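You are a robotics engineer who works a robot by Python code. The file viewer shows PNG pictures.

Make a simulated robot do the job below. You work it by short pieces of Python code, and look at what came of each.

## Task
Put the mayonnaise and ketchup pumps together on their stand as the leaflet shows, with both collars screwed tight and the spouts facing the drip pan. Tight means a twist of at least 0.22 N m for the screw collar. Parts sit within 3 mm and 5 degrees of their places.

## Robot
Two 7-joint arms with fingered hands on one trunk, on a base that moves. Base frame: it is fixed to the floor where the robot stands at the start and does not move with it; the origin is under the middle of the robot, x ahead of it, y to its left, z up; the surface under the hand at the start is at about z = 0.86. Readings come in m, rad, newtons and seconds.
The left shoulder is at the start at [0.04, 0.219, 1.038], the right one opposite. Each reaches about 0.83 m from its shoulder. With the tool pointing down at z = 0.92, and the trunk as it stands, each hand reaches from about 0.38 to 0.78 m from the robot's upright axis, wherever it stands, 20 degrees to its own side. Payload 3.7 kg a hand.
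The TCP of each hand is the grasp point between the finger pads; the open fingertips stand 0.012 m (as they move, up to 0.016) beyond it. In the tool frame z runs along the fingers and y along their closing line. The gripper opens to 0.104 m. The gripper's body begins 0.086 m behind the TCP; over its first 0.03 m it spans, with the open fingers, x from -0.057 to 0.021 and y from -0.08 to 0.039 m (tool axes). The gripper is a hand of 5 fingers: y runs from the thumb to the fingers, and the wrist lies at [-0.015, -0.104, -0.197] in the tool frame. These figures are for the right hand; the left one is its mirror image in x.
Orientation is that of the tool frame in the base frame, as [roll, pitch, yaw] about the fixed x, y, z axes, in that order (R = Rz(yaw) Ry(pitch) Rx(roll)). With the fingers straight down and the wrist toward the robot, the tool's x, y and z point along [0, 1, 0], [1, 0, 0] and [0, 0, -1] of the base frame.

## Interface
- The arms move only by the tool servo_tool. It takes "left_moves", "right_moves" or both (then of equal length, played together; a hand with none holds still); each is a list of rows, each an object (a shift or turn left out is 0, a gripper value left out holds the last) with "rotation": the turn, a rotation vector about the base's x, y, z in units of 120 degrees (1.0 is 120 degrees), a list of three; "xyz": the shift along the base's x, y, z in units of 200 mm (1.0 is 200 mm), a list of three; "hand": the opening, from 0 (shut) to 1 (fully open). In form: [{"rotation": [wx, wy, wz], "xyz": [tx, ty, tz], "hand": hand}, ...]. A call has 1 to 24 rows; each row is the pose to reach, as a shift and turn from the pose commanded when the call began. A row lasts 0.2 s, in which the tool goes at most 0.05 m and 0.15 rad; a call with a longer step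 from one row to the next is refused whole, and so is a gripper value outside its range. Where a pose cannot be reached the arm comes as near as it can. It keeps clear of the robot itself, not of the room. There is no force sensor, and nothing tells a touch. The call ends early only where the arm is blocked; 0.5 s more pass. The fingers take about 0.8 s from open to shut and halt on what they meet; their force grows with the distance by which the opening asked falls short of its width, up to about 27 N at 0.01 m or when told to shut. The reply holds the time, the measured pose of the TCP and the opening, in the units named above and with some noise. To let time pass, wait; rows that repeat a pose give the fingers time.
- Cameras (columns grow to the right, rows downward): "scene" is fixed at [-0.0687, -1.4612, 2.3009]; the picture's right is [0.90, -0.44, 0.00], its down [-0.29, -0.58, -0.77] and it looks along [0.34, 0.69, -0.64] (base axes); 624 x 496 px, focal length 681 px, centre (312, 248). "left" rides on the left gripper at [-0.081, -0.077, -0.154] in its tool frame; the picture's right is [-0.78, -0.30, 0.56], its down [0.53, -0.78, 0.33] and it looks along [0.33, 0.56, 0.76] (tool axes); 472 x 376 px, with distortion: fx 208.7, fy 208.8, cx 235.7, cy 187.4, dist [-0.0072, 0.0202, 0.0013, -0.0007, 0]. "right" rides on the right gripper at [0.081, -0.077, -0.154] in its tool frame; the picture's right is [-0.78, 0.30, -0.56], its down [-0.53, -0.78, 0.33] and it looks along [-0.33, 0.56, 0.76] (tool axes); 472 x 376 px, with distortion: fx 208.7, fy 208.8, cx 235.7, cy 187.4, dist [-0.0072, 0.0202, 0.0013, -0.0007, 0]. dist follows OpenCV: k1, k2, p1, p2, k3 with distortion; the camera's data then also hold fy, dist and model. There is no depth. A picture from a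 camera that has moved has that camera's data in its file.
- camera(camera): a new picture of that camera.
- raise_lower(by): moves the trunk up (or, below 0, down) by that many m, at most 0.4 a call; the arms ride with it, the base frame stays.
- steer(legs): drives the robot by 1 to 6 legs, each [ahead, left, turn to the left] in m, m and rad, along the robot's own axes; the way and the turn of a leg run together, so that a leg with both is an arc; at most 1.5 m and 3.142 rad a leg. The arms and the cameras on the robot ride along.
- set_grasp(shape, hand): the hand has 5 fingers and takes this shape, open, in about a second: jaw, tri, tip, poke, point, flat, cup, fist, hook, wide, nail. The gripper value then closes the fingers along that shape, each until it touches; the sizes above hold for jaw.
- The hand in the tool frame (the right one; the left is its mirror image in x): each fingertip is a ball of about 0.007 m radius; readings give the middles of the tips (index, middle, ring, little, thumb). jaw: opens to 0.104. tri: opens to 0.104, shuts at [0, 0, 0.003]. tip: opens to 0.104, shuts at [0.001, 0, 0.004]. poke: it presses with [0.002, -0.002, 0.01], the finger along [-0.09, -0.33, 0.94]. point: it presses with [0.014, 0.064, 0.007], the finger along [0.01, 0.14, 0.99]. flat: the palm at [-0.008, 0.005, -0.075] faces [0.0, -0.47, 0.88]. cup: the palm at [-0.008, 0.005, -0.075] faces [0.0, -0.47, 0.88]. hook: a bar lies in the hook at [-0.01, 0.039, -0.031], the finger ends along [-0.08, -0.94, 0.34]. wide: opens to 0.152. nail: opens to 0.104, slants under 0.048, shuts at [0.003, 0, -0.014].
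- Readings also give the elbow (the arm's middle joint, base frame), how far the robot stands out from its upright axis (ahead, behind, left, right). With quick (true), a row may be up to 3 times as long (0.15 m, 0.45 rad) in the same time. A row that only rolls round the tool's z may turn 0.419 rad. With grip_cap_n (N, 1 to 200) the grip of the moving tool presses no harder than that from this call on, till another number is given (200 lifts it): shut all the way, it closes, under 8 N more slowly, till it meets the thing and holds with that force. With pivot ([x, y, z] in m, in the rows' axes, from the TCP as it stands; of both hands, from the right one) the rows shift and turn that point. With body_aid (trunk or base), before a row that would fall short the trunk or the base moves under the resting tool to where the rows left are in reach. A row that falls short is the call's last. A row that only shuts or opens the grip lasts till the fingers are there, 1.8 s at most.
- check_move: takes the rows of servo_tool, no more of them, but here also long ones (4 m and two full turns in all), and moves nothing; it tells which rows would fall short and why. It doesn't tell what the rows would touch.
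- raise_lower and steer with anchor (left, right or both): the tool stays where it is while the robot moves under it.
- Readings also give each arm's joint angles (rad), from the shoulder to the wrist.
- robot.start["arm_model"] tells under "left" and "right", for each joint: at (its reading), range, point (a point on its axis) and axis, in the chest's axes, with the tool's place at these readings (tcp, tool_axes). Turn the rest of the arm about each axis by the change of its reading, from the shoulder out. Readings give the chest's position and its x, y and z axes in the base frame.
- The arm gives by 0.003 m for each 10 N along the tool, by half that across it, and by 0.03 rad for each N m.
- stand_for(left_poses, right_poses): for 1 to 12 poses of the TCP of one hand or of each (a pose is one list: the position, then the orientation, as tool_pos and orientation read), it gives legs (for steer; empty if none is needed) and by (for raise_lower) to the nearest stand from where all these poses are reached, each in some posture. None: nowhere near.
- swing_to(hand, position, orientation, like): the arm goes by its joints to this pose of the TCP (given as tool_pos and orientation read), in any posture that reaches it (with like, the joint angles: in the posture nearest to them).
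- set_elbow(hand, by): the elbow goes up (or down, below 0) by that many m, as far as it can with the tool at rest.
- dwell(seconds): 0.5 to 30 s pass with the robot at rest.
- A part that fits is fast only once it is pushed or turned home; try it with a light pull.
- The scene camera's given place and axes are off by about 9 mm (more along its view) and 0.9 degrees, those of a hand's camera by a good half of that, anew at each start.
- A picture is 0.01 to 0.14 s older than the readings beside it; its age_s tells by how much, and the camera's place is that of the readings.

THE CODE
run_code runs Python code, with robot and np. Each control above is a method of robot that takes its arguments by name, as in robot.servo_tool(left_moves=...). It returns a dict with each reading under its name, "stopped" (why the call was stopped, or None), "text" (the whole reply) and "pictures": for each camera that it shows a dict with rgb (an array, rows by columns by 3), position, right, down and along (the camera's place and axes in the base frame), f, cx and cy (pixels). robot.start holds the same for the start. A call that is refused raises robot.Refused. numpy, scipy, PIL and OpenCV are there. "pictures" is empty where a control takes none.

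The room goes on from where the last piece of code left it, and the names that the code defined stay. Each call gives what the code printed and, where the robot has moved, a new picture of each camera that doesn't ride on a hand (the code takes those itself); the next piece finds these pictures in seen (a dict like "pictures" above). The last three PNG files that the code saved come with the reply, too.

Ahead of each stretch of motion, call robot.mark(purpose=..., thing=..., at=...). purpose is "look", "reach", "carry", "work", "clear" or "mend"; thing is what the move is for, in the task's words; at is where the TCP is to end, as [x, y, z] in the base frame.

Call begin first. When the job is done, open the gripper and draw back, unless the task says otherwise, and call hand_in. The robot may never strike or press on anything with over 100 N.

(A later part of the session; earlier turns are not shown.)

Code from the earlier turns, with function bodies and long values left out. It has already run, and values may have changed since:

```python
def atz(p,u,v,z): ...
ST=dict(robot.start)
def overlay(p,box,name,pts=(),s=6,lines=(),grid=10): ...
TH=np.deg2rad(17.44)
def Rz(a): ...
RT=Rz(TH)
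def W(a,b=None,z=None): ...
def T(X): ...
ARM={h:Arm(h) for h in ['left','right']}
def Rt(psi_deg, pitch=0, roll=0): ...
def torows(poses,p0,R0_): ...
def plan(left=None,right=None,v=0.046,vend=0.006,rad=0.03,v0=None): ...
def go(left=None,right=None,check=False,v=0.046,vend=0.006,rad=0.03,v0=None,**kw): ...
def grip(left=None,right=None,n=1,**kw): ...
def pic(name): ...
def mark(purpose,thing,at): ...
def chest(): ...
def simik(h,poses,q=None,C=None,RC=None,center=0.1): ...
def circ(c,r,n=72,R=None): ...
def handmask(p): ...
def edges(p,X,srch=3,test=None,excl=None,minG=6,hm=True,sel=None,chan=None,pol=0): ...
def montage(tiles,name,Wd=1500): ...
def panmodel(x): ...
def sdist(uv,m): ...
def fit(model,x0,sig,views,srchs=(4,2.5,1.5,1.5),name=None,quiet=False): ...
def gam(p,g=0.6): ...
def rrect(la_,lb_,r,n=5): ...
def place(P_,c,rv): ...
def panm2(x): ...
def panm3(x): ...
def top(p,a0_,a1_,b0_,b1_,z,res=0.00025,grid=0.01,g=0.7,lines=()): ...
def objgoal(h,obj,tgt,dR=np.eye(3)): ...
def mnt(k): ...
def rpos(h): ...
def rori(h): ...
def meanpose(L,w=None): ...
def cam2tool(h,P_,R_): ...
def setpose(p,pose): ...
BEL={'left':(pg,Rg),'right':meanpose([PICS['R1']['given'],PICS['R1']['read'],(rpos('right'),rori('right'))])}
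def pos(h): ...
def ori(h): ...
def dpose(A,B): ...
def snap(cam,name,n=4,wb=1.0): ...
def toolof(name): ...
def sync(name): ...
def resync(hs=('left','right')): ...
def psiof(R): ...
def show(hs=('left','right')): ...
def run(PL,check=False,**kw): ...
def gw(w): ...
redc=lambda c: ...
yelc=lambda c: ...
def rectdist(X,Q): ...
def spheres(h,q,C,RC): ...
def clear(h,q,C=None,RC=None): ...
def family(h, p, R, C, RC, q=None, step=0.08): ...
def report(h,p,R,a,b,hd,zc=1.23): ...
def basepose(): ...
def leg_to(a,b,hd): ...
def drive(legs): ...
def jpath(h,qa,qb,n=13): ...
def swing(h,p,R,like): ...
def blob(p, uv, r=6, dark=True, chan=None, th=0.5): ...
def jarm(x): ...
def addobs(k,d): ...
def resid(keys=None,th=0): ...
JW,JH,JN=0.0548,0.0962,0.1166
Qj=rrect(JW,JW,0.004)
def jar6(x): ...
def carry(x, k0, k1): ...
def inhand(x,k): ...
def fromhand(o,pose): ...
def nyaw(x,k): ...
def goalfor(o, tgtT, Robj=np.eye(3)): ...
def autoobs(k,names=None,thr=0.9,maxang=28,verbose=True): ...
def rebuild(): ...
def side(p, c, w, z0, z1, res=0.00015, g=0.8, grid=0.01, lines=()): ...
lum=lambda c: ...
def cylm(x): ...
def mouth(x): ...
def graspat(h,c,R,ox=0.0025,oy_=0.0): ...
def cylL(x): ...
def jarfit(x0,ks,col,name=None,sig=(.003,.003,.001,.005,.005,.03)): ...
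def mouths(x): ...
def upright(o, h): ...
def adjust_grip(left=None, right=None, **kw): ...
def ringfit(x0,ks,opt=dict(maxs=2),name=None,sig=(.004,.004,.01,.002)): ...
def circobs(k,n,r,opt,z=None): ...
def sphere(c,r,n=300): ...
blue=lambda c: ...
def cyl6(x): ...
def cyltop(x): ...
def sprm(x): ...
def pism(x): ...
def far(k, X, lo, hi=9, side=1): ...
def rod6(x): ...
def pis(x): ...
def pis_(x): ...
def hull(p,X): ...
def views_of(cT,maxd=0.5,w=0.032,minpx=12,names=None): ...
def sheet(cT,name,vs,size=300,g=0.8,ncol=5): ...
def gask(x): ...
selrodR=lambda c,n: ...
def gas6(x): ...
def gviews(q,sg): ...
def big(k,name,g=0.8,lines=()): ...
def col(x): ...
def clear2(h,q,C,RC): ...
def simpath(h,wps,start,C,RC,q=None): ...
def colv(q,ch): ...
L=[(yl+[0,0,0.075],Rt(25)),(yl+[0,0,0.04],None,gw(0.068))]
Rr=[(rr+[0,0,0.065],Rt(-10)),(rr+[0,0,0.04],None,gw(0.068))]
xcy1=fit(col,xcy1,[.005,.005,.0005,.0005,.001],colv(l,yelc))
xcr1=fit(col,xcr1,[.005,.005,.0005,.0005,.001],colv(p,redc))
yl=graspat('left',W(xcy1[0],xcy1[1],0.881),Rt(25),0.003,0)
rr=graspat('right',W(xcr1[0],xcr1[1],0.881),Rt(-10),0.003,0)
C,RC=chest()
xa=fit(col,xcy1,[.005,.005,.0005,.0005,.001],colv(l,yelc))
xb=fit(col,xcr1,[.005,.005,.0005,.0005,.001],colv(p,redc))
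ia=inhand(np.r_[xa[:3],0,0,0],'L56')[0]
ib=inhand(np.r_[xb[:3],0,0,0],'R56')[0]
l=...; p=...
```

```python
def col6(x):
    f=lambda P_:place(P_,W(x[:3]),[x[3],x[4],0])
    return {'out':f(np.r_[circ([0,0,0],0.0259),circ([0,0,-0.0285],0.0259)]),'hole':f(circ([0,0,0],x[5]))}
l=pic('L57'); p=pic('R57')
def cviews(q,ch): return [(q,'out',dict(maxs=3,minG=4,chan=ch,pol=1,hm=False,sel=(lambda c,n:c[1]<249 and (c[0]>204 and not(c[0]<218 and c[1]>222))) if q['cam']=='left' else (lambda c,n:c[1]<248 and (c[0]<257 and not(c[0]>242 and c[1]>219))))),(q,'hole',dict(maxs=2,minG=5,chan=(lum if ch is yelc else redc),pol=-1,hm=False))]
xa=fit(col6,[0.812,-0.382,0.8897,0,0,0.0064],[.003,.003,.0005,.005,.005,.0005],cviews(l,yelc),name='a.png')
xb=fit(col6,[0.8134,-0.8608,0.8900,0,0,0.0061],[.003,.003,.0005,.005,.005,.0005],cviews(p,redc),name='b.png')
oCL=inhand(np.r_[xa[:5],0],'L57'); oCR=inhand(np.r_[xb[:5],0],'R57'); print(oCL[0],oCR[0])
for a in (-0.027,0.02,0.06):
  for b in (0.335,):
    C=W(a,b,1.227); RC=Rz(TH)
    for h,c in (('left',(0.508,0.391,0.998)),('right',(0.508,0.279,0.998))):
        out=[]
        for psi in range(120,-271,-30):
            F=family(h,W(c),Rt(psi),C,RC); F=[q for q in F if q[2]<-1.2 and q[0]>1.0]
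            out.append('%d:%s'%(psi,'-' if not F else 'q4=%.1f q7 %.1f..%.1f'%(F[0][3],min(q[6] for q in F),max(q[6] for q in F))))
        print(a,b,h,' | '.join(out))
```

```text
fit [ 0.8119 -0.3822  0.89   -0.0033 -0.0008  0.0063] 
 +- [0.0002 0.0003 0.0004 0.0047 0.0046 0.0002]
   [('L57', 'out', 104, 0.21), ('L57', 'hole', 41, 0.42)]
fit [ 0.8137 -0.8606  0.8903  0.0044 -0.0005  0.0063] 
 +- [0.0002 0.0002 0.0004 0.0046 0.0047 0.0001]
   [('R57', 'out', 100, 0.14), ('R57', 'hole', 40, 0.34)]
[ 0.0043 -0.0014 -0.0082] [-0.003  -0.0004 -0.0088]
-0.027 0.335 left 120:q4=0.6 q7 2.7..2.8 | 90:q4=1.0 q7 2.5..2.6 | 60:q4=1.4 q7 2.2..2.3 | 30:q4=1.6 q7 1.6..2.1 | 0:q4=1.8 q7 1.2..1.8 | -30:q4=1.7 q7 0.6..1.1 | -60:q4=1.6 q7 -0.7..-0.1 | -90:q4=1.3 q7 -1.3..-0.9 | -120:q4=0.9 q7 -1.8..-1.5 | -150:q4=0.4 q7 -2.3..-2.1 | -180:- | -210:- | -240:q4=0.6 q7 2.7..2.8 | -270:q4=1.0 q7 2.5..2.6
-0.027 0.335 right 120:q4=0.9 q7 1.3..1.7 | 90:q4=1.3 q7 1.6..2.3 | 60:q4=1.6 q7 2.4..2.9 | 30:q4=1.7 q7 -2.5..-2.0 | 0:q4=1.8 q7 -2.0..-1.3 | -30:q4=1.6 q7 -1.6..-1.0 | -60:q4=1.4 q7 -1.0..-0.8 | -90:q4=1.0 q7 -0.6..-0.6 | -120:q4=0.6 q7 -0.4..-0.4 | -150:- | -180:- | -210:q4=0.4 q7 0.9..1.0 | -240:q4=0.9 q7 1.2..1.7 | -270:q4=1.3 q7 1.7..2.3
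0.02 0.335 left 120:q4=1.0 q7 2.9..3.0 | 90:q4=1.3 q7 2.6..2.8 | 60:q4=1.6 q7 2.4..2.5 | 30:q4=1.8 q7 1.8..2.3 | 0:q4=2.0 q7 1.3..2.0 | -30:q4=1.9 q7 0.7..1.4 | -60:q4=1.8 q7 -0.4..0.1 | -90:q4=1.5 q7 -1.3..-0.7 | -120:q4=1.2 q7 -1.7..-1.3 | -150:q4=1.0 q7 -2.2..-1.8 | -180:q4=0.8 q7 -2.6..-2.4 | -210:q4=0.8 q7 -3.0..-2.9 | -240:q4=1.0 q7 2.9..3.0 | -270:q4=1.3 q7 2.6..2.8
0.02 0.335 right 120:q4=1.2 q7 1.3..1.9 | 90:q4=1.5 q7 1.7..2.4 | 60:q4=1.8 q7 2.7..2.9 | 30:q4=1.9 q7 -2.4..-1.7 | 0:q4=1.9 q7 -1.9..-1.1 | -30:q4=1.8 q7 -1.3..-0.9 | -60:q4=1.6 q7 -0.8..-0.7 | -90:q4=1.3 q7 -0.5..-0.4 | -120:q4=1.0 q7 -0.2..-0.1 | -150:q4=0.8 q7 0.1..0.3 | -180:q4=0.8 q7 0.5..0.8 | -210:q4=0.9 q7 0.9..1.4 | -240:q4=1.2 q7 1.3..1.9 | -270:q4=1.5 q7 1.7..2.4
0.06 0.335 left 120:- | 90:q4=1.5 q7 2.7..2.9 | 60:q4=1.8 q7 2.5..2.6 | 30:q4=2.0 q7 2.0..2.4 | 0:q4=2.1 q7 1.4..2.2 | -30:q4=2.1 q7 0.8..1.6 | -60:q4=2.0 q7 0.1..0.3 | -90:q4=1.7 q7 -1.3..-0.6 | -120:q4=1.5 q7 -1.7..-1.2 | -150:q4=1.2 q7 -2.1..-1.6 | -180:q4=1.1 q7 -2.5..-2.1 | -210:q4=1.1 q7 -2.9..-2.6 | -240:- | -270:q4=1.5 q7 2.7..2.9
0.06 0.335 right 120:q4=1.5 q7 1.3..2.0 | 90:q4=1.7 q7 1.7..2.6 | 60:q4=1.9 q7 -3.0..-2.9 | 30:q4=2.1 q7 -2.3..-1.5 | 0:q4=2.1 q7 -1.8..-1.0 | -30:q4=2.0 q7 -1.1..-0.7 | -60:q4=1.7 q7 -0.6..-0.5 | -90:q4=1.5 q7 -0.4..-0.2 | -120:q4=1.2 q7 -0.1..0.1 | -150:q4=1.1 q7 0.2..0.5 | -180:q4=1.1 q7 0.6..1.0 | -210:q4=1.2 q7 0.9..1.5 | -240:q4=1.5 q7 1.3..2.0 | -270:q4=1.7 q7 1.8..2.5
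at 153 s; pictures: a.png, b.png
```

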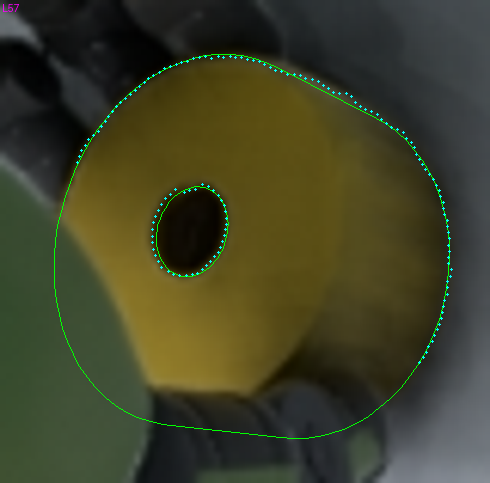

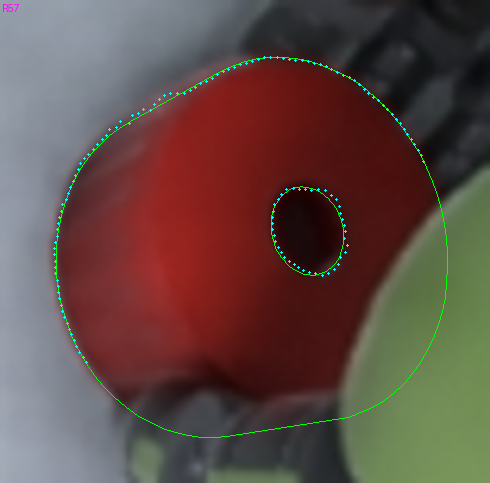

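```python
bp=T(basepose()[0]); print(bp)
pl=pos('left'); pr=pos('right')
L=[(pl+[0,0,0.06],None),(W(0.785,-0.41,1.05),Rt(28)),(W(0.74,-0.44,1.20),Rt(45)),(W(bp[0]+0.473,bp[1]+0.056,1.23),Rt(65))]
Rr=[(pr+[0,0,0.06],None),(W(0.76,-0.87,1.12),Rt(-5)),(W(bp[0]+0.47,bp[1]-0.30,1.23),Rt(5))]
PL=plan(left=L,right=Rr,v=0.04,vend=0.01,v0=0.008)
C,RC=chest(); ql=simik('left',PL['left'],center=0.0); qr=simik('right',PL['right'],center=0.0)
for (a,oa),(b,ob) in zip(ql,qr):
    Xa,ra,_=spheres('left',a,C,RC); Xb,rb,_=spheres('right',b,C,RC)
    print(oa,ob,round((np.linalg.norm(Xa[:,None]-Xb[None],axis=2)-ra[:,None]-rb[None]).min(),3),clear2('left',a,C,RC),'|',clear2('right',b,C,RC))
ok=run(PL,check=True)['ok']
```

```text
[ 0.1732 -0.5784  0.    ]
True True 0.204 sauce 0.031 elbow dough 0.066 hand rods 0.072 cam wall 0.013 fing | sauce 0.217 fore dough 0.446 cam rods 0.097 cam wall 0.011 fing
True True 0.204 sauce 0.047 elbow dough 0.061 hand rods 0.086 cam wall 0.014 fing | sauce 0.218 fore dough 0.447 cam rods 0.106 cam wall 0.011 fing
True True 0.2 sauce 0.069 elbow dough 0.058 hand rods 0.108 cam wall 0.019 fing | sauce 0.221 fore dough 0.450 cam rods 0.126 cam wall 0.015 fing
True True 0.195 sauce 0.092 elbow dough 0.055 fing rods 0.135 cam wall 0.029 fing | sauce 0.219 cam dough 0.456 cam rods 0.153 cam wall 0.024 fing
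True True 0.19 sauce 0.115 elbow dough 0.056 fing rods 0.132 thumb wall 0.039 fing | sauce 0.215 cam dough 0.464 cam rods 0.183 cam wall 0.034 fing
True True 0.186 sauce 0.139 elbow dough 0.056 fing rods 0.127 thumb wall 0.051 fing | sauce 0.217 cam dough 0.474 cam rods 0.206 fing wall 0.044 fing
True True 0.182 sauce 0.163 elbow dough 0.056 fing rods 0.132 thumb wall 0.063 fing | sauce 0.224 cam dough 0.486 cam rods 0.213 fing wall 0.054 fing
True True 0.181 sauce 0.181 thumb dough 0.069 fing rods 0.146 thumb wall 0.076 fing | sauce 0.232 cam dough 0.501 cam rods 0.223 fing wall 0.067 fing
True True 0.186 sauce 0.180 thumb dough 0.093 fing rods 0.166 thumb wall 0.089 fing | sauce 0.235 cam dough 0.520 cam rods 0.235 fing wall 0.089 fing
True True 0.182 sauce 0.175 thumb dough 0.131 fing rods 0.177 thumb wall 0.114 fing | sauce 0.239 thumb dough 0.540 cam rods 0.249 fing wall 0.114 fing
True True 0.17 sauce 0.162 thumb dough 0.171 fing rods 0.177 thumb wall 0.146 fing | sauce 0.233 thumb dough 0.562 cam rods 0.266 fing wall 0.138 fing
True True 0.146 sauce 0.151 thumb dough 0.202 fing rods 0.182 thumb wall 0.161 cam | sauce 0.232 thumb dough 0.580 cam rods 0.282 fing wall 0.156 fing
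True True 0.129 sauce 0.145 thumb dough 0.224 fing rods 0.188 thumb wall 0.171 cam | sauce 0.233 thumb dough 0.584 fing rods 0.295 fing wall 0.170 fing
True True 0.12 sauce 0.141 fing dough 0.237 fing rods 0.193 thumb wall 0.177 cam | sauce 0.234 thumb dough 0.587 fing rods 0.303 fing wall 0.178 fing
14 rows: in reach
at 153 s; pictures: scene
```

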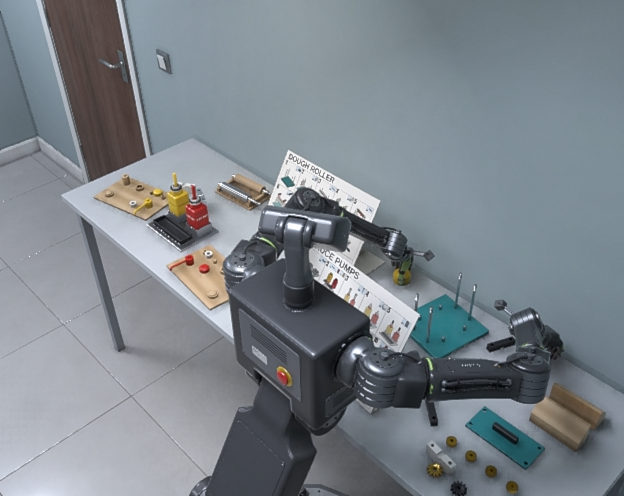

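```python
mark('carry','screw collars',W(0.508,0.391,1.23))
run(PL); show()
p=snap('right','R58'); l=snap('left','L58')
x0=fromhand(oCL,toolof('L58')); xa=fit(col6,np.r_[x0[:5],0.0064],[.002,.002,.001,.03,.03,.0003],cviews(l,yelc))
x0=fromhand(oCR,toolof('R58')); xb=fit(col6,np.r_[x0[:5],0.0063],[.002,.002,.001,.03,.03,.0003],cviews(p,redc))
oa=inhand(np.r_[xa[:5],0],'L58'); ob=inhand(np.r_[xb[:5],0],'R58'); print(oa[0],ob[0])
if np.linalg.norm(oa[0]-oCL[0])<0.003 and np.linalg.norm(ob[0]-oCR[0])<0.003:
    lg=leg_to(0.035,0.325,0); print(lg)
    r=drive([lg]); print(r.get('stopped')); show()
    p=snap('right','R59'); l=snap('left','L59')
    big('L59','a.png'); big('R59','b.png')
```

```text
left T [ 0.6467 -0.5235  1.2324] psi 65.19 tilt [0.06 0.26] read-cmd [ 0.5 -1.1  2.4] [ 5. -1.  3.] w 0.0439 elb [ 0.448 -0.352  1.444] q [ 2.35  0.09 -1.96  1.42  1.87 -1.88  2.22]
right T [ 0.6431 -0.8799  1.2296] psi 5.03 tilt [-0.19 -0.13] read-cmd [-0.2 -1.5 -0.4] [-2.  3.  1.] w 0.0449 elb [ 0.341 -1.08   1.301] q [ 2.06  1.13 -1.5   1.86 -1.61  1.49 -2.5 ]
t 156.6 base [ 0.1732 -0.5784] hd -0.8 chest z 1.2275
R58 cam-cmd [ 0.6 -0.4  0.2] [-3.  6.  0.] read-cmd [-0.2 -1.5 -0.4] [-2.  3.  1.]
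L58 cam-cmd [ 1.5 -1.5  1.9] [ 6. -2.  2.] read-cmd [ 0.5 -1.1  2.4] [ 5. -1.  3.]
fit [ 0.6423 -0.5224  1.2402 -0.0312 -0.0117  0.0065] 
 +- [0.0002 0.0004 0.0005 0.0163 0.01   0.0001]
   [('L58', 'out', 105, 0.22), ('L58', 'hole', 31, 0.15)]
fit [ 0.6435 -0.8822  1.2384  0.0214  0.011   0.0065] 
 +- [0.0003 0.0003 0.0005 0.0096 0.0103 0.0001]
   [('R58', 'out', 101, 0.17), ('R58', 'hole', 40, 0.16)]
[ 0.0045 -0.0011 -0.0087] [-0.0032 -0.0002 -0.0085]
[-0.14425566345560784, 0.9024625195848069, 0.013385421547811138]
None
left T [0.4787 0.3865 1.2312] psi 68.92 tilt [0.03 0.39] read-cmd [0. 0. 0.] [0. 0. 0.] w 0.0441 elb [0.271 0.549 1.443] q [ 2.35  0.09 -1.96  1.42  1.87 -1.88  2.22]
right T [0.4985 0.032  1.2291] psi 8.70 tilt [0.06 0.18] read-cmd [0. 0. 0.] [0. 0. 0.] w 0.0448 elb [ 0.207 -0.188  1.3  ] q [ 2.06  1.14 -1.5   1.87 -1.61  1.49 -2.5 ]
t 161.5 base [0.0097 0.3029] hd 3.1 chest z 1.2277
R59 cam-cmd [ 0.6 -0.2  1.1] [ 2.  0. -1.] read-cmd [0. 0. 0.] [0. 0. 0.]
L59 cam-cmd [ 0.6 -2.   1.1] [1. 0. 1.] read-cmd [0. 0. 0.] [0. 0. 0.]
at 162 s; pictures: scene, a.png, b.png
```

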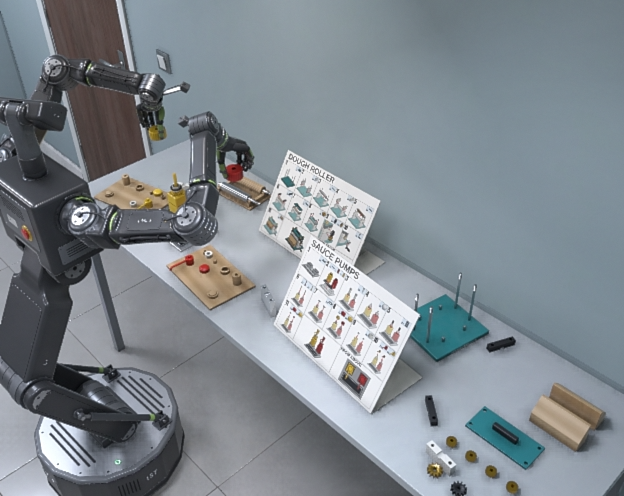

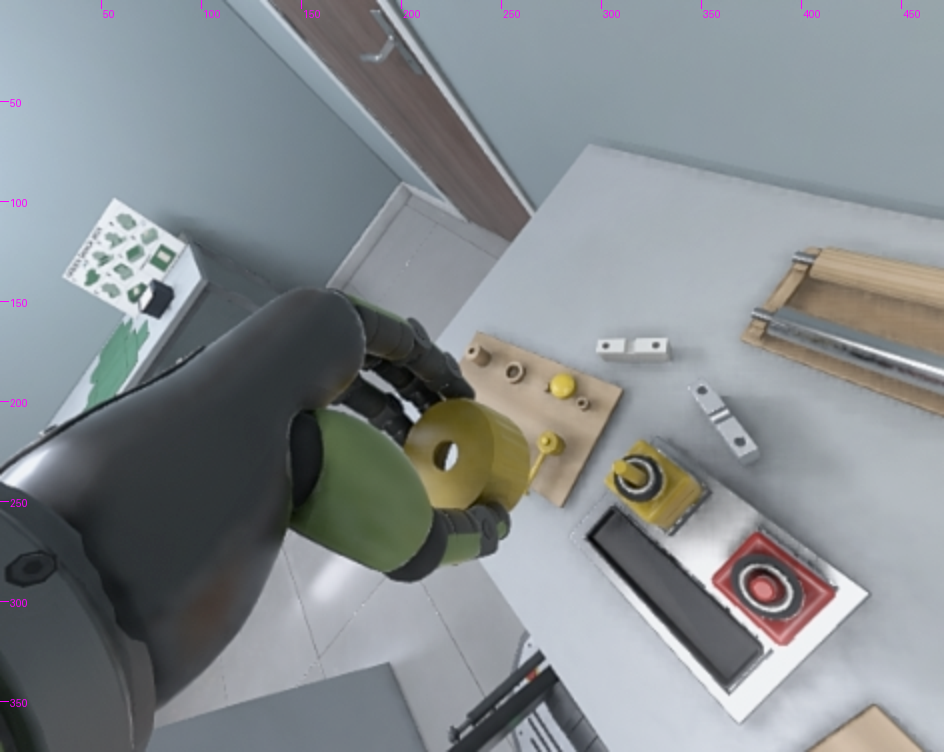

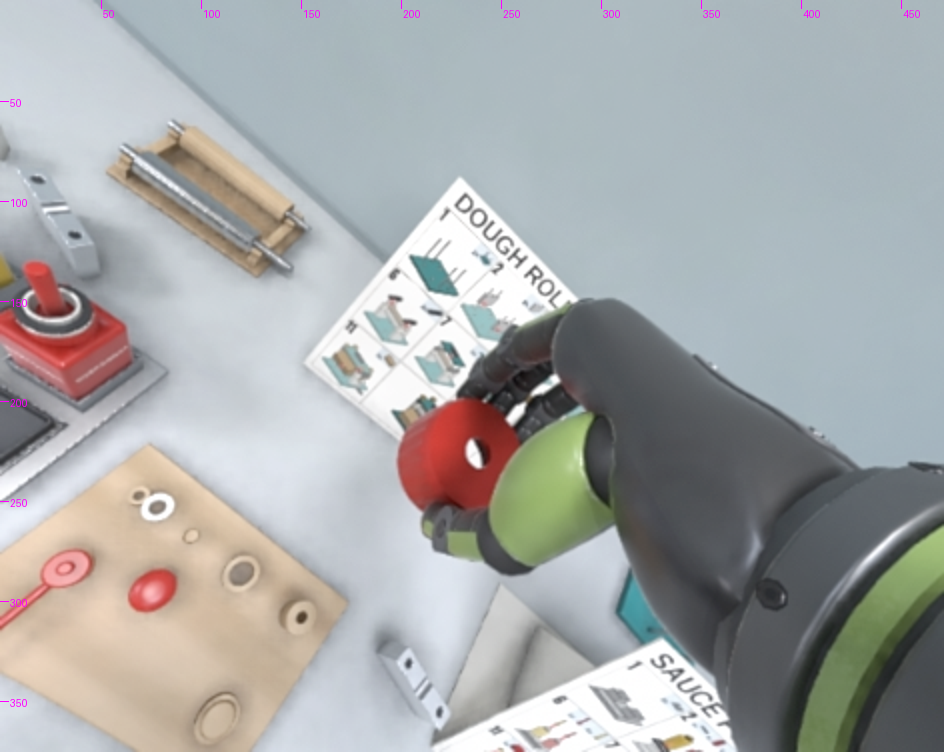

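```python
def teststroke(h,c,p0,p1,step=15,z=0.998):
    rows=[(W(c[0],c[1],1.1),Rt(p0),0.0),(W(c[0],c[1],z),Rt(p0),0.0)]+[(W(c[0],c[1],z),Rt(ps),0.0) for ps in np.arange(p0-step,p1-1,-step)]
    rr=torows(rows,*BEL[h]); print(len(rr))
    r=robot.check_move(**{h+'_moves':rr}); print(h,r['text'])
teststroke('left',(0.508,0.391),80,-200)
```

```text
20
left left hand would fall short: row 15, 16, 17, 18, 19, 20 (row 15: joint 3, 7 at its end (1 is at the shoulder); short by 0.001 m and 1.868 rad; another posture of the arm reaches the last pose; with body_aid the robot looks for a place from which the rows are in reach)
left fingertips at the last pose, as now bent (base frame): [[0.338, 0.53, 0.993], [0.339, 0.513, 0.993], [0.347, 0.497, 0.996], [0.348, 0.482, 1.009], [0.398, 0.532, 0.994]]
at 162 s; pictures: scene
```

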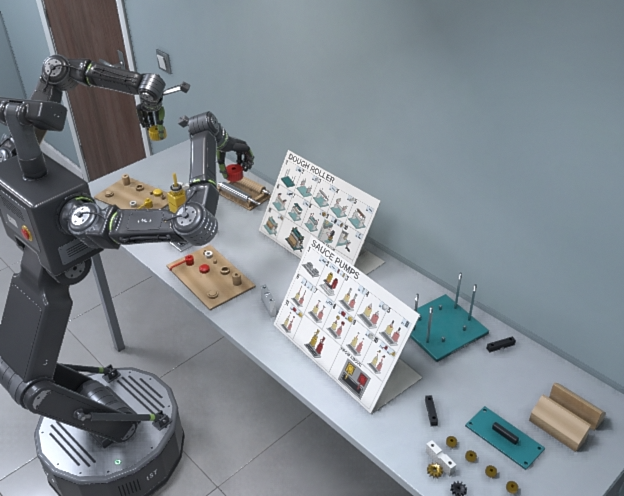

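```python
def teststroke(h,c,p0,p1,step=15,z=0.998):
    ps0=psiof(ori(h)); P0=pos(h)
    L=[(1.1,p0),(z,p0)]+[(z,ps) for ps in np.arange(p0-step,p1-1,-step)]
    rr=[{'xyz':[float(v) for v in (W(c[0],c[1],zz)-P0)/0.2],'rotation':[0,0,float((ps-ps0)/120)],'hand':0.0} for zz,ps in L]
    r=robot.check_move(**{h+'_moves':rr}); print(h,[int(p) for _,p in L],r['text'].split('\n')[0])
teststroke('left',(0.508,0.391),80,-200)
teststroke('left',(0.508,0.391),95,-200)
print(ST["left joints allow a turn about the tool's z of"],ST["right joints allow a turn about the tool's z of"])
```

```text
left [80, 80, 65, 50, 35, 20, 5, -10, -25, -40, -55, -70, -85, -100, -115, -130, -145, -160, -175, -190] every row is in reach
left [95, 95, 80, 65, 50, 35, 20, 5, -10, -25, -40, -55, -70, -85, -100, -115, -130, -145, -160, -175, -190] every row is in reach
[3.665, -0.698] [2.269, -0.349]
at 162 s; pictures: scene
```

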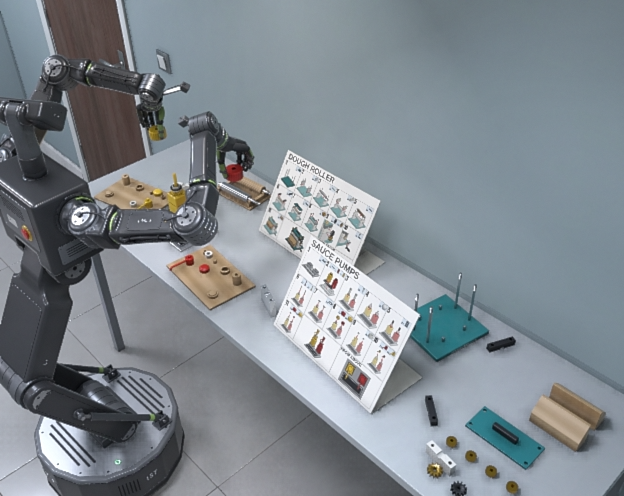

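```python
l=pic('L59')
x=fit(rod6,[0.5088,0.3893,1.054,0,0],[.004,.004,.001,.01,.01],[(l,'rod',dict(maxs=3,minG=4,chan=lum,pol=1,sel=lambda c,n:c[0]<316))],name='b.png')
RL=Rt(80); tl=W(0.5088,0.3893,1.119)-RL@np.array([0.0045,-0.0011,0])
mark('carry','yellow screw collar',W(0.5088,0.3893,1.01))
go(left=[(tl+[0,0,0.04],Rt(78)),(tl,RL)],v=0.035,vend=0.008,v0=0.012); show()
l=snap('left','L60')
overlay(gam(l,0.7),(175,165,345,295),'a.png',s=7)
```

```text
fit [ 0.5081  0.389   1.054  -0.0006  0.0022] 
 +- [0.0004 0.0008 0.001  0.01   0.0092]
   [('L59', 'rod', 16, 0.23)]
left T [0.5128 0.3935 1.1198] psi 80.21 tilt [-0.11  0.05] read-cmd [-0.6  3.9  0.8] [1. 2. 4.] w 0.0439 elb [0.313 0.529 1.387] q [ 2.13  0.02 -2.08  1.34  1.83 -1.79  2.43]
right T [0.4976 0.0341 1.2278] psi 8.70 tilt [0.07 0.13] read-cmd [-0.9  2.2 -1.3] [-1. -0.  0.] w 0.0448 elb [ 0.207 -0.188  1.3  ] q [ 2.06  1.14 -1.5   1.87 -1.61  1.49 -2.5 ]
t 163.4 base [0.0098 0.303 ] hd 3.1 chest z 1.2265
L60 cam-cmd [0.3 1.  1.8] [3. 2. 4.] read-cmd [-0.6  3.9  0.8] [1. 2. 4.]
at 163 s; pictures: scene, b.png, a.png
```

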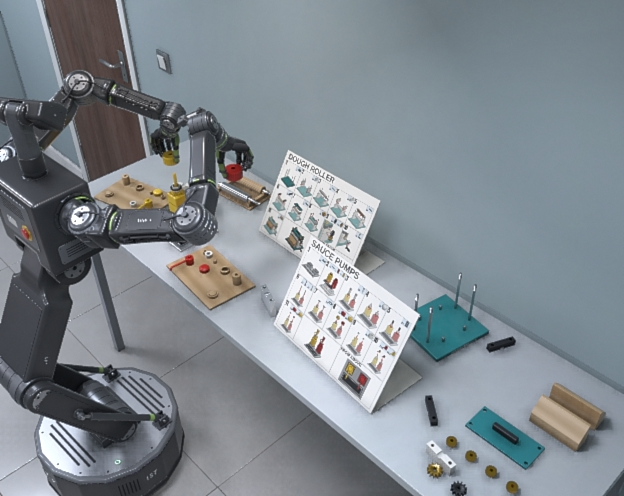

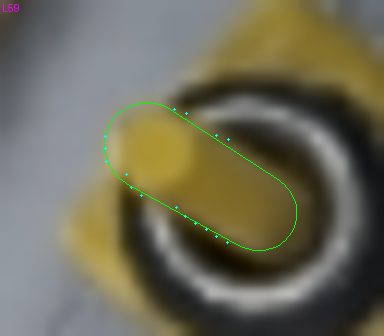

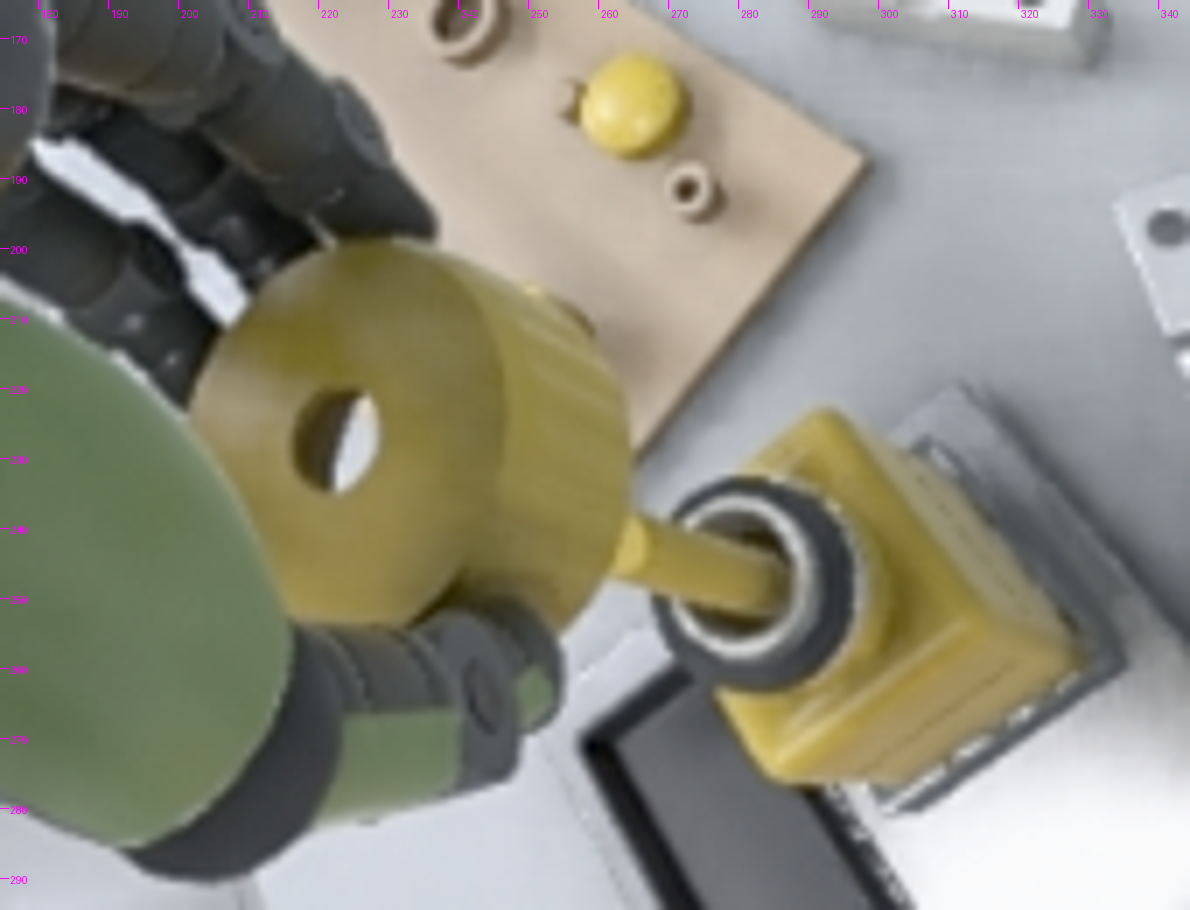

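```python
l=pic('L60')
def pumptop(x):
    # gasket centre a,b ; rod top a,b,z ; rod foot a,b (at z=0.995) ; dz common
    dz=x[7]
    rod=np.r_[circ(W(x[5],x[6],0.995+dz),0.0057),circ(W(x[2],x[3],x[4]+dz-0.0007),0.0057)]
    return {'g':np.r_[circ(W(x[0],x[1],0.998+dz),0.0201),circ(W(x[0],x[1],0.9945+dz),0.0201)],'rod':rod,'rtop':circ(W(x[2],x[3],x[4]+dz),0.0053),'bore':circ(W(x[5],x[6],1.004+dz),0.0118)}
xp=fit(pumptop,[0.5088,0.3893,0.5088,0.3893,1.054,0.5088,0.3893,0],[.003,.003,.003,.003,.0007,.003,.003,.0005],
  [(l,'g',dict(maxs=3,minG=5,chan=lum,pol=-1,hm=False,sel=lambda c,n:c[0]>268 and not(c[0]<273 and 238<c[1]<251))),
   (l,'rod',dict(maxs=3,minG=4,chan=yelc,pol=1,hm=False,sel=lambda c,n:264<c[0]<282)),
   (l,'rtop',dict(maxs=2,minG=3,chan=lum,pol=1,hm=False,sel=lambda c,n:n[0]>0.6)),
   (l,'bore',dict(maxs=2,minG=5,chan=lum,pol=-1,hm=False,sel=lambda c,n:n[0]>-0.3))],name='a.png')
def col7(x):
    f=lambda P_:place(P_,W(x[:3]),[x[3],x[4],0])
    return {'out':f(np.r_[circ([0,0,0],x[6]),circ([0,0,-x[7]],x[6])]),'hole':f(circ([0,0,0],x[5])),'top':f(circ([0,0,0],x[6]))}
def cviews2(q,ch):
    v=cviews(q,ch); sg=1 if q['cam']=='left' else -1
    return [v[0],(q,'hole',dict(maxs=1.5,minG=4,hm=False))]
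for k in ('L57','L58','L59','L60'):
    q=pic(k); x0=fromhand(oCL,toolof(k))
    xa=fit(col7,np.r_[x0[:5],0.0064,0.026,0.0285],[.002,.002,.0005,.03,.03,.0002,.0002,.0002],cviews2(q,yelc),quiet=True,name='b.png')
    o=inhand(np.r_[xa[:5],0],k); print(k,o[0],np.rad2deg(o[1][:2,2]),xa[5:])
```

```text
fit [ 0.5067  0.3887  0.5074  0.3877  1.054   0.5074  0.3887 -0.    ] 
 +- [0.0002 0.0002 0.0004 0.0004 0.0007 0.0002 0.0003 0.0005]
   [('L60', 'g', 74, 0.11), ('L60', 'rod', 36, 0.19), ('L60', 'rtop', 10, 0.06), ('L60', 'bore', 32, 0.14)]
L57 [ 0.0046 -0.001  -0.0083] [1.5391 1.2737] [0.0065 0.026  0.0286]
L58 [ 0.0046 -0.0011 -0.0083] [0.8356 0.9253] [0.0066 0.026  0.0285]
L59 [ 0.0049 -0.001  -0.0082] [1.0687 1.3991] [0.0066 0.0259 0.0285]
L60 [ 0.0047 -0.0013 -0.0082] [1.8936 0.9498] [0.0065 0.026  0.0285]
at 163 s; pictures: a.png, b.png
```

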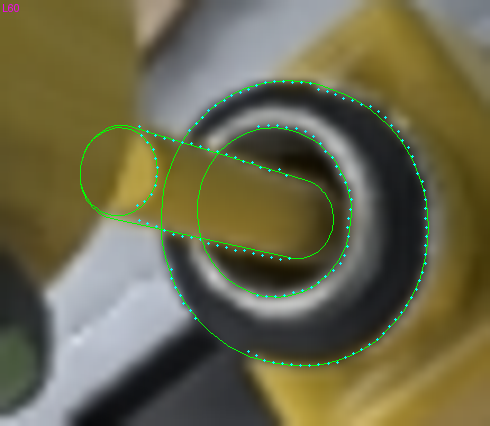

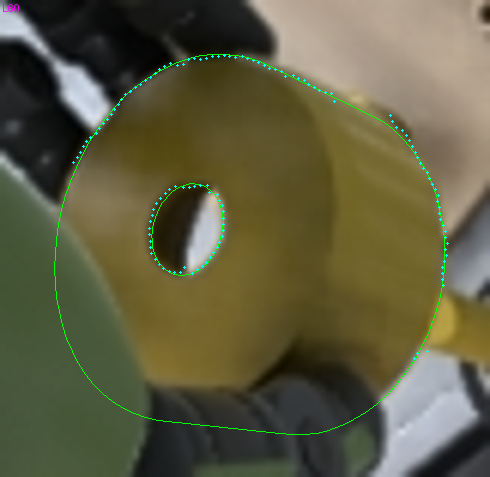

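```python
sync('L60'); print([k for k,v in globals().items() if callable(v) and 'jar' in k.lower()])
oCL=(np.array([0.0045,-0.0012,-0.0082]),None)
RL=Rt(80); tl=W(0.5075,0.388,1.061)-RL@oCL[0]
go(left=[(tl+[0,0,0.035],RL),(tl,RL)],v=0.018,vend=0.004,v0=0.008,rad=0.015); show(['left'])
l=snap('left','L61')
P_,R_=toolof('L61'); ch_=P_+R_@oCL[0]; print('hole',T(ch_))
overlay(gam(l,0.6),(195,190,305,280),'a.png',s=10,lines=[circ(ch_,0.0065),circ(W(0.5075,0.388,1.054),0.0055)])
```

```text
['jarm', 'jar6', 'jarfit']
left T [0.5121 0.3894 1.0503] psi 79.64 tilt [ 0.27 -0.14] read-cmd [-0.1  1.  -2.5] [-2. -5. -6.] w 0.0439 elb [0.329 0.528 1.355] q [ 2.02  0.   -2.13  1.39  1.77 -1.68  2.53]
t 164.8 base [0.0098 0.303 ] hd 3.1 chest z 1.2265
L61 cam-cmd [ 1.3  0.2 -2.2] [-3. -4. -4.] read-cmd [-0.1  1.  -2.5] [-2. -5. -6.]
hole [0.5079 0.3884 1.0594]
at 165 s; pictures: scene, a.png
```

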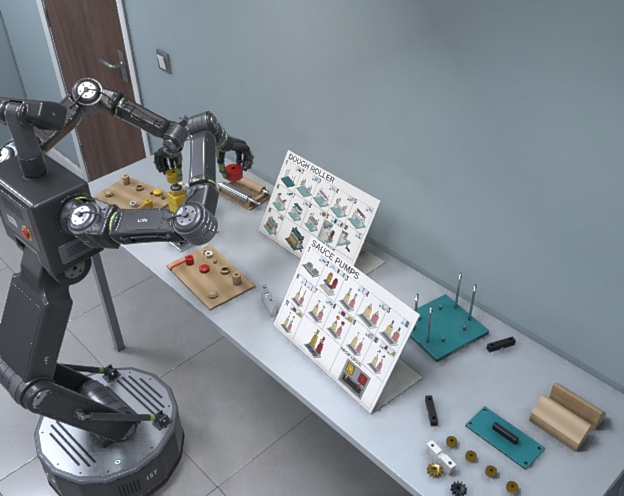

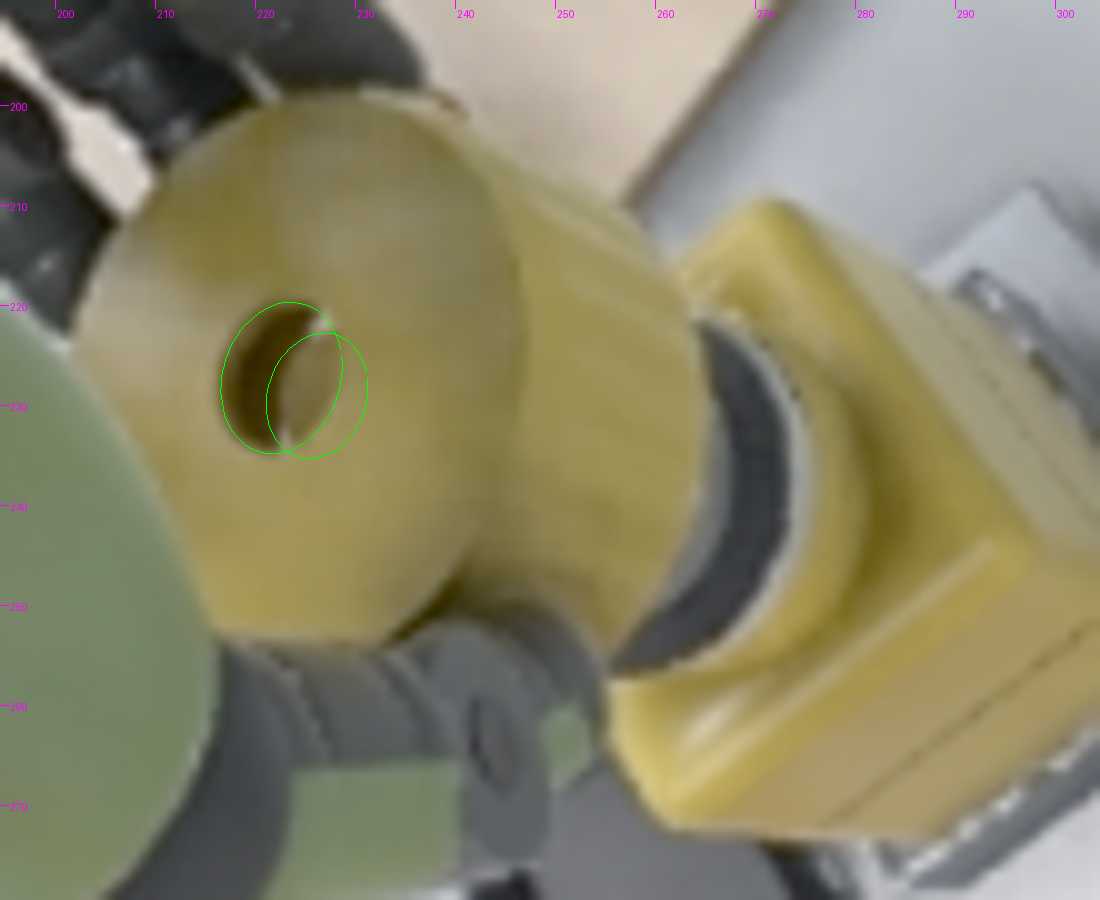

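```python
l=pic('L61')
xq=fit(pumptop,xp,[.003,.003,.003,.003,.0003,.003,.003,.0005],
  [(l,'g',dict(maxs=3,minG=5,chan=lum,pol=-1,hm=False,sel=lambda c,n:c[0]>258 and n[0]>0)),
   (l,'rtop',dict(maxs=2,minG=3,chan=lum,pol=1,hm=False,sel=lambda c,n:n[0]<-0.6))],name='a.png')
```

```text
fit [ 0.507   0.3896  0.5085  0.3875  1.054   0.5074  0.3887 -0.    ] 
 +- [0.0002 0.0002 0.0006 0.0005 0.0003 0.003  0.003  0.0005]
   [('L61', 'g', 50, 0.08), ('L61', 'rtop', 12, 0.15)]
at 165 s; pictures: a.png
```

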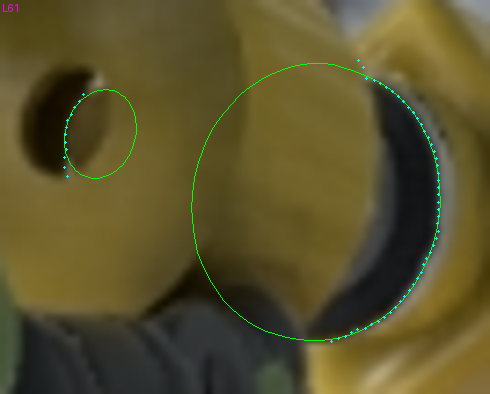

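```python
p1=pos('left')+[0,0,-0.010]
go(left=[(p1,None)],v=0.003,vend=0.003,v0=0.002); show(['left'])
l=snap('left','L62')
P_,R_=toolof('L62'); ch_=P_+R_@oCL[0]; print('hole',T(ch_))
overlay(gam(l,0.6),(195,190,305,280),'a.png',s=10,lines=[circ(ch_,0.0065)])
```

```text
left T [0.5124 0.3894 1.042 ] psi 79.64 tilt [ 0.16 -0.06] read-cmd [ 0.2  1.  -0.8] [-1. -3. -6.] w 0.0439 elb [0.334 0.524 1.35 ] q [ 2.    0.   -2.14  1.39  1.76 -1.67  2.54]
t 165.9 base [0.0098 0.303 ] hd 3.1 chest z 1.2265
L62 cam-cmd [ 1.  -1.  -0.8] [-3. -3. -5.] read-cmd [ 0.2  1.  -0.8] [-1. -3. -6.]
hole [0.5079 0.388  1.0504]
at 166 s; pictures: scene, a.png
```

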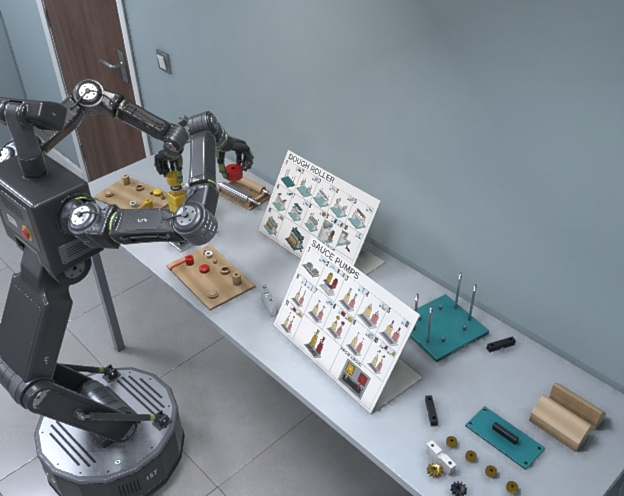

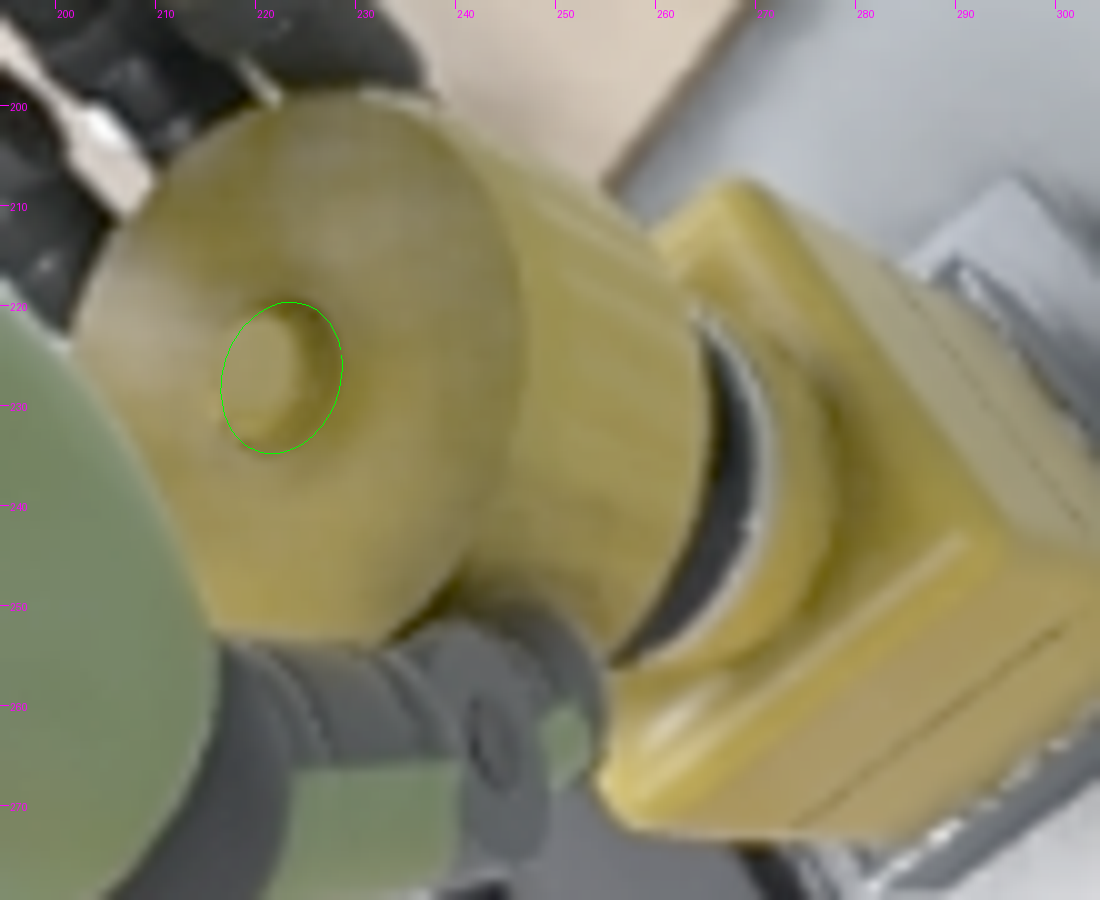

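```python
print(JN,JH)
def jm(x):
    return {'top':place(np.r_[Qj+[0,0,JH-0.001],Qj+[0,0,0.034]],W(x[:3]),x[3:6])}
for k in ('L59','L60','L61','L62'):
    q=pic(k); ub={'L59':0,'L60':276,'L61':262,'L62':261}[k]
    xj=fit(jm,[0.5082,0.3905,0.991-JN,0,0,0],[.003,.003,.0005,.003,.003,.03],[(q,'top',dict(chan=yelc,pol=1,maxs=3,hm=False,sel=lambda c,n:c[0]>ub and (k!='L59' or n[0]>-0.5)))],srchs=(3,2,1.5),name='a.png' if k=='L62' else ('b.png' if k=='L60' else None))
```

```text
0.1166 0.0962
fit [ 0.5097  0.3876  0.8744 -0.0002  0.0001 -0.0059] 
 +- [0.0003 0.0003 0.0005 0.003  0.0029 0.011 ]
   [('L59', 'top', 74, 0.1)]
fit [ 0.5079  0.39    0.8747 -0.0005 -0.0007  0.004 ] 
 +- [0.0004 0.0003 0.0005 0.0029 0.0029 0.0102]
   [('L60', 'top', 73, 0.2)]
fit [ 0.5114  0.3874  0.8741 -0.0008 -0.0001  0.0156] 
 +- [0.0002 0.0002 0.0005 0.0029 0.0029 0.0089]
   [('L61', 'top', 116, 0.34)]
fit [ 0.5112  0.3867  0.8741 -0.001   0.0002  0.0121] 
 +- [0.0002 0.0002 0.0005 0.0029 0.0029 0.01  ]
   [('L62', 'top', 121, 0.45)]
at 166 s; pictures: b.png, a.png
```

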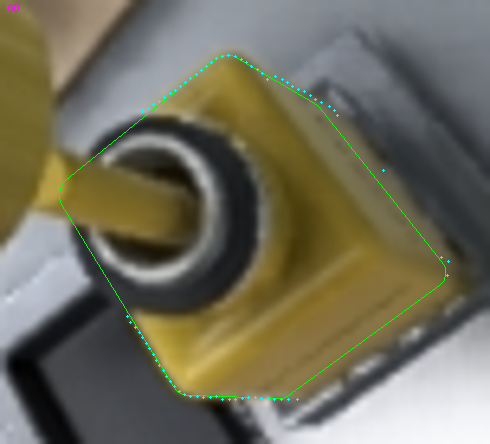

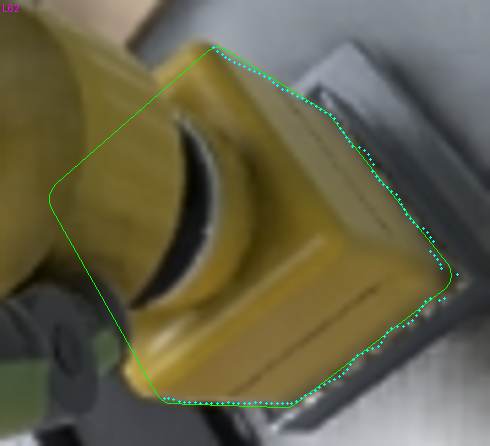

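```python
print(np.abs(Qj).max(0))
def jm(x):
    s=x[7]
    return {'top':place(np.r_[Qj*s+[0,0,JH-0.001],Qj*s+[0,0,x[6]]],W(x[:3]),x[3:6])}
for k in ('L59','L60','L61','L62'):
    q=pic(k); ub={'L59':0,'L60':276,'L61':262,'L62':261}[k]
    xj=fit(jm,[0.5082,0.3900,0.991-JN,0,0,0,0.026,1.0],[.003,.003,.0005,.003,.003,.02,.004,.01],[(q,'top',dict(chan=yelc,pol=1,maxs=4,hm=False,sel=lambda c,n:(c[0]>ub or (c[1]>261 and c[0]>254)) and (k!='L59' or n[0]>-0.5)))],srchs=(4,3,2,1.5),name='a.png' if k=='L62' else ('b.png' if k=='L60' else None))
```

```text
[0.0274 0.0274 0.    ]
fit [ 0.5097  0.3891  0.8744 -0.0002  0.0004 -0.0037  0.0243  0.9991] 
 +- [0.0003 0.0006 0.0005 0.003  0.0029 0.0099 0.0032 0.0069]
   [('L59', 'top', 76, 0.08)]
fit [ 0.5086  0.3898  0.8746 -0.001  -0.0016 -0.0079  0.016   1.0135] 
 +- [0.0003 0.0003 0.0005 0.0028 0.0027 0.0075 0.0018 0.0041]
   [('L60', 'top', 134, 0.14)]
fit [ 0.5088  0.3907  0.8746 -0.0006 -0.0022  0.0052  0.0184  1.016 ] 
 +- [0.0003 0.0003 0.0005 0.0028 0.0027 0.0067 0.0014 0.0039]
   [('L61', 'top', 145, 0.22)]
fit [ 0.5086  0.3899  0.8746 -0.0002 -0.0021 -0.0016  0.0185  1.0147] 
 +- [0.0003 0.0004 0.0005 0.0028 0.0027 0.0082 0.0016 0.0045]
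   [('L62', 'top', 143, 0.31)]
at 166 s; pictures: b.png, a.png
```

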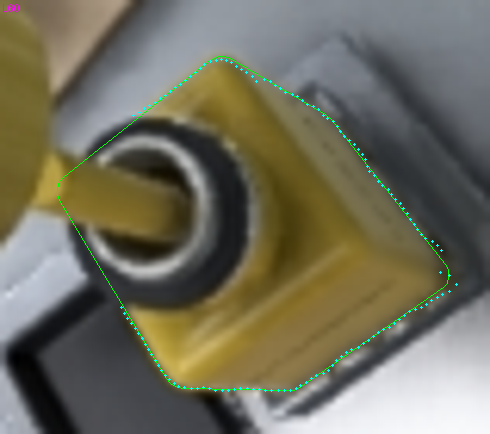

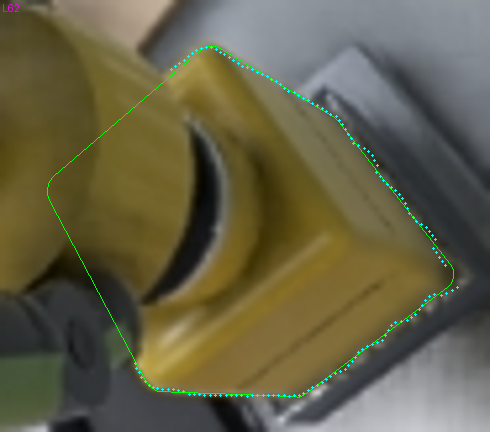

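```python
p0=pos('left'); p1=p0+RT@[-0.0003,0.001,-0.021]; p2=p0+RT@[0.0006,0.0017,-0.030]; p3=p2+[0,0,-0.003]
go(left=[(p1,None),(p2,None),(p3,None)],v=0.007,vend=0.002,v0=0.004,rad=0.002); show(['left'])
l=snap('left','L63')
P_,R_=toolof('L63'); ch_=P_+R_@oCL[0]; print('hole',T(ch_))
x0=np.r_[T(ch_),0,0]; M=col7(np.r_[x0,0.0065,0.026,0.0285])
overlay(gam(l,0.6),(185,190,295,280),'a.png',s=10,lines=[circ(ch_,0.0065),hull(l,M['out'])])
```

```text
left T [0.5146 0.3904 1.0096] psi 79.76 tilt [ 0.19 -0.24] read-cmd [ 1.8  0.3 -0.2] [-4. -3. -4.] w 0.0447 elb [0.343 0.529 1.322] q [ 1.92  0.01 -2.13  1.39  1.68 -1.67  2.58]
t 167.4 base [0.0098 0.303 ] hd 3.1 chest z 1.2266
L63 cam-cmd [ 1.6 -0.4 -0.7] [-3. -6. -4.] read-cmd [ 1.8  0.3 -0.2] [-4. -3. -4.]
hole [0.5092 0.3897 1.0177]
at 167 s; pictures: scene, a.png
```

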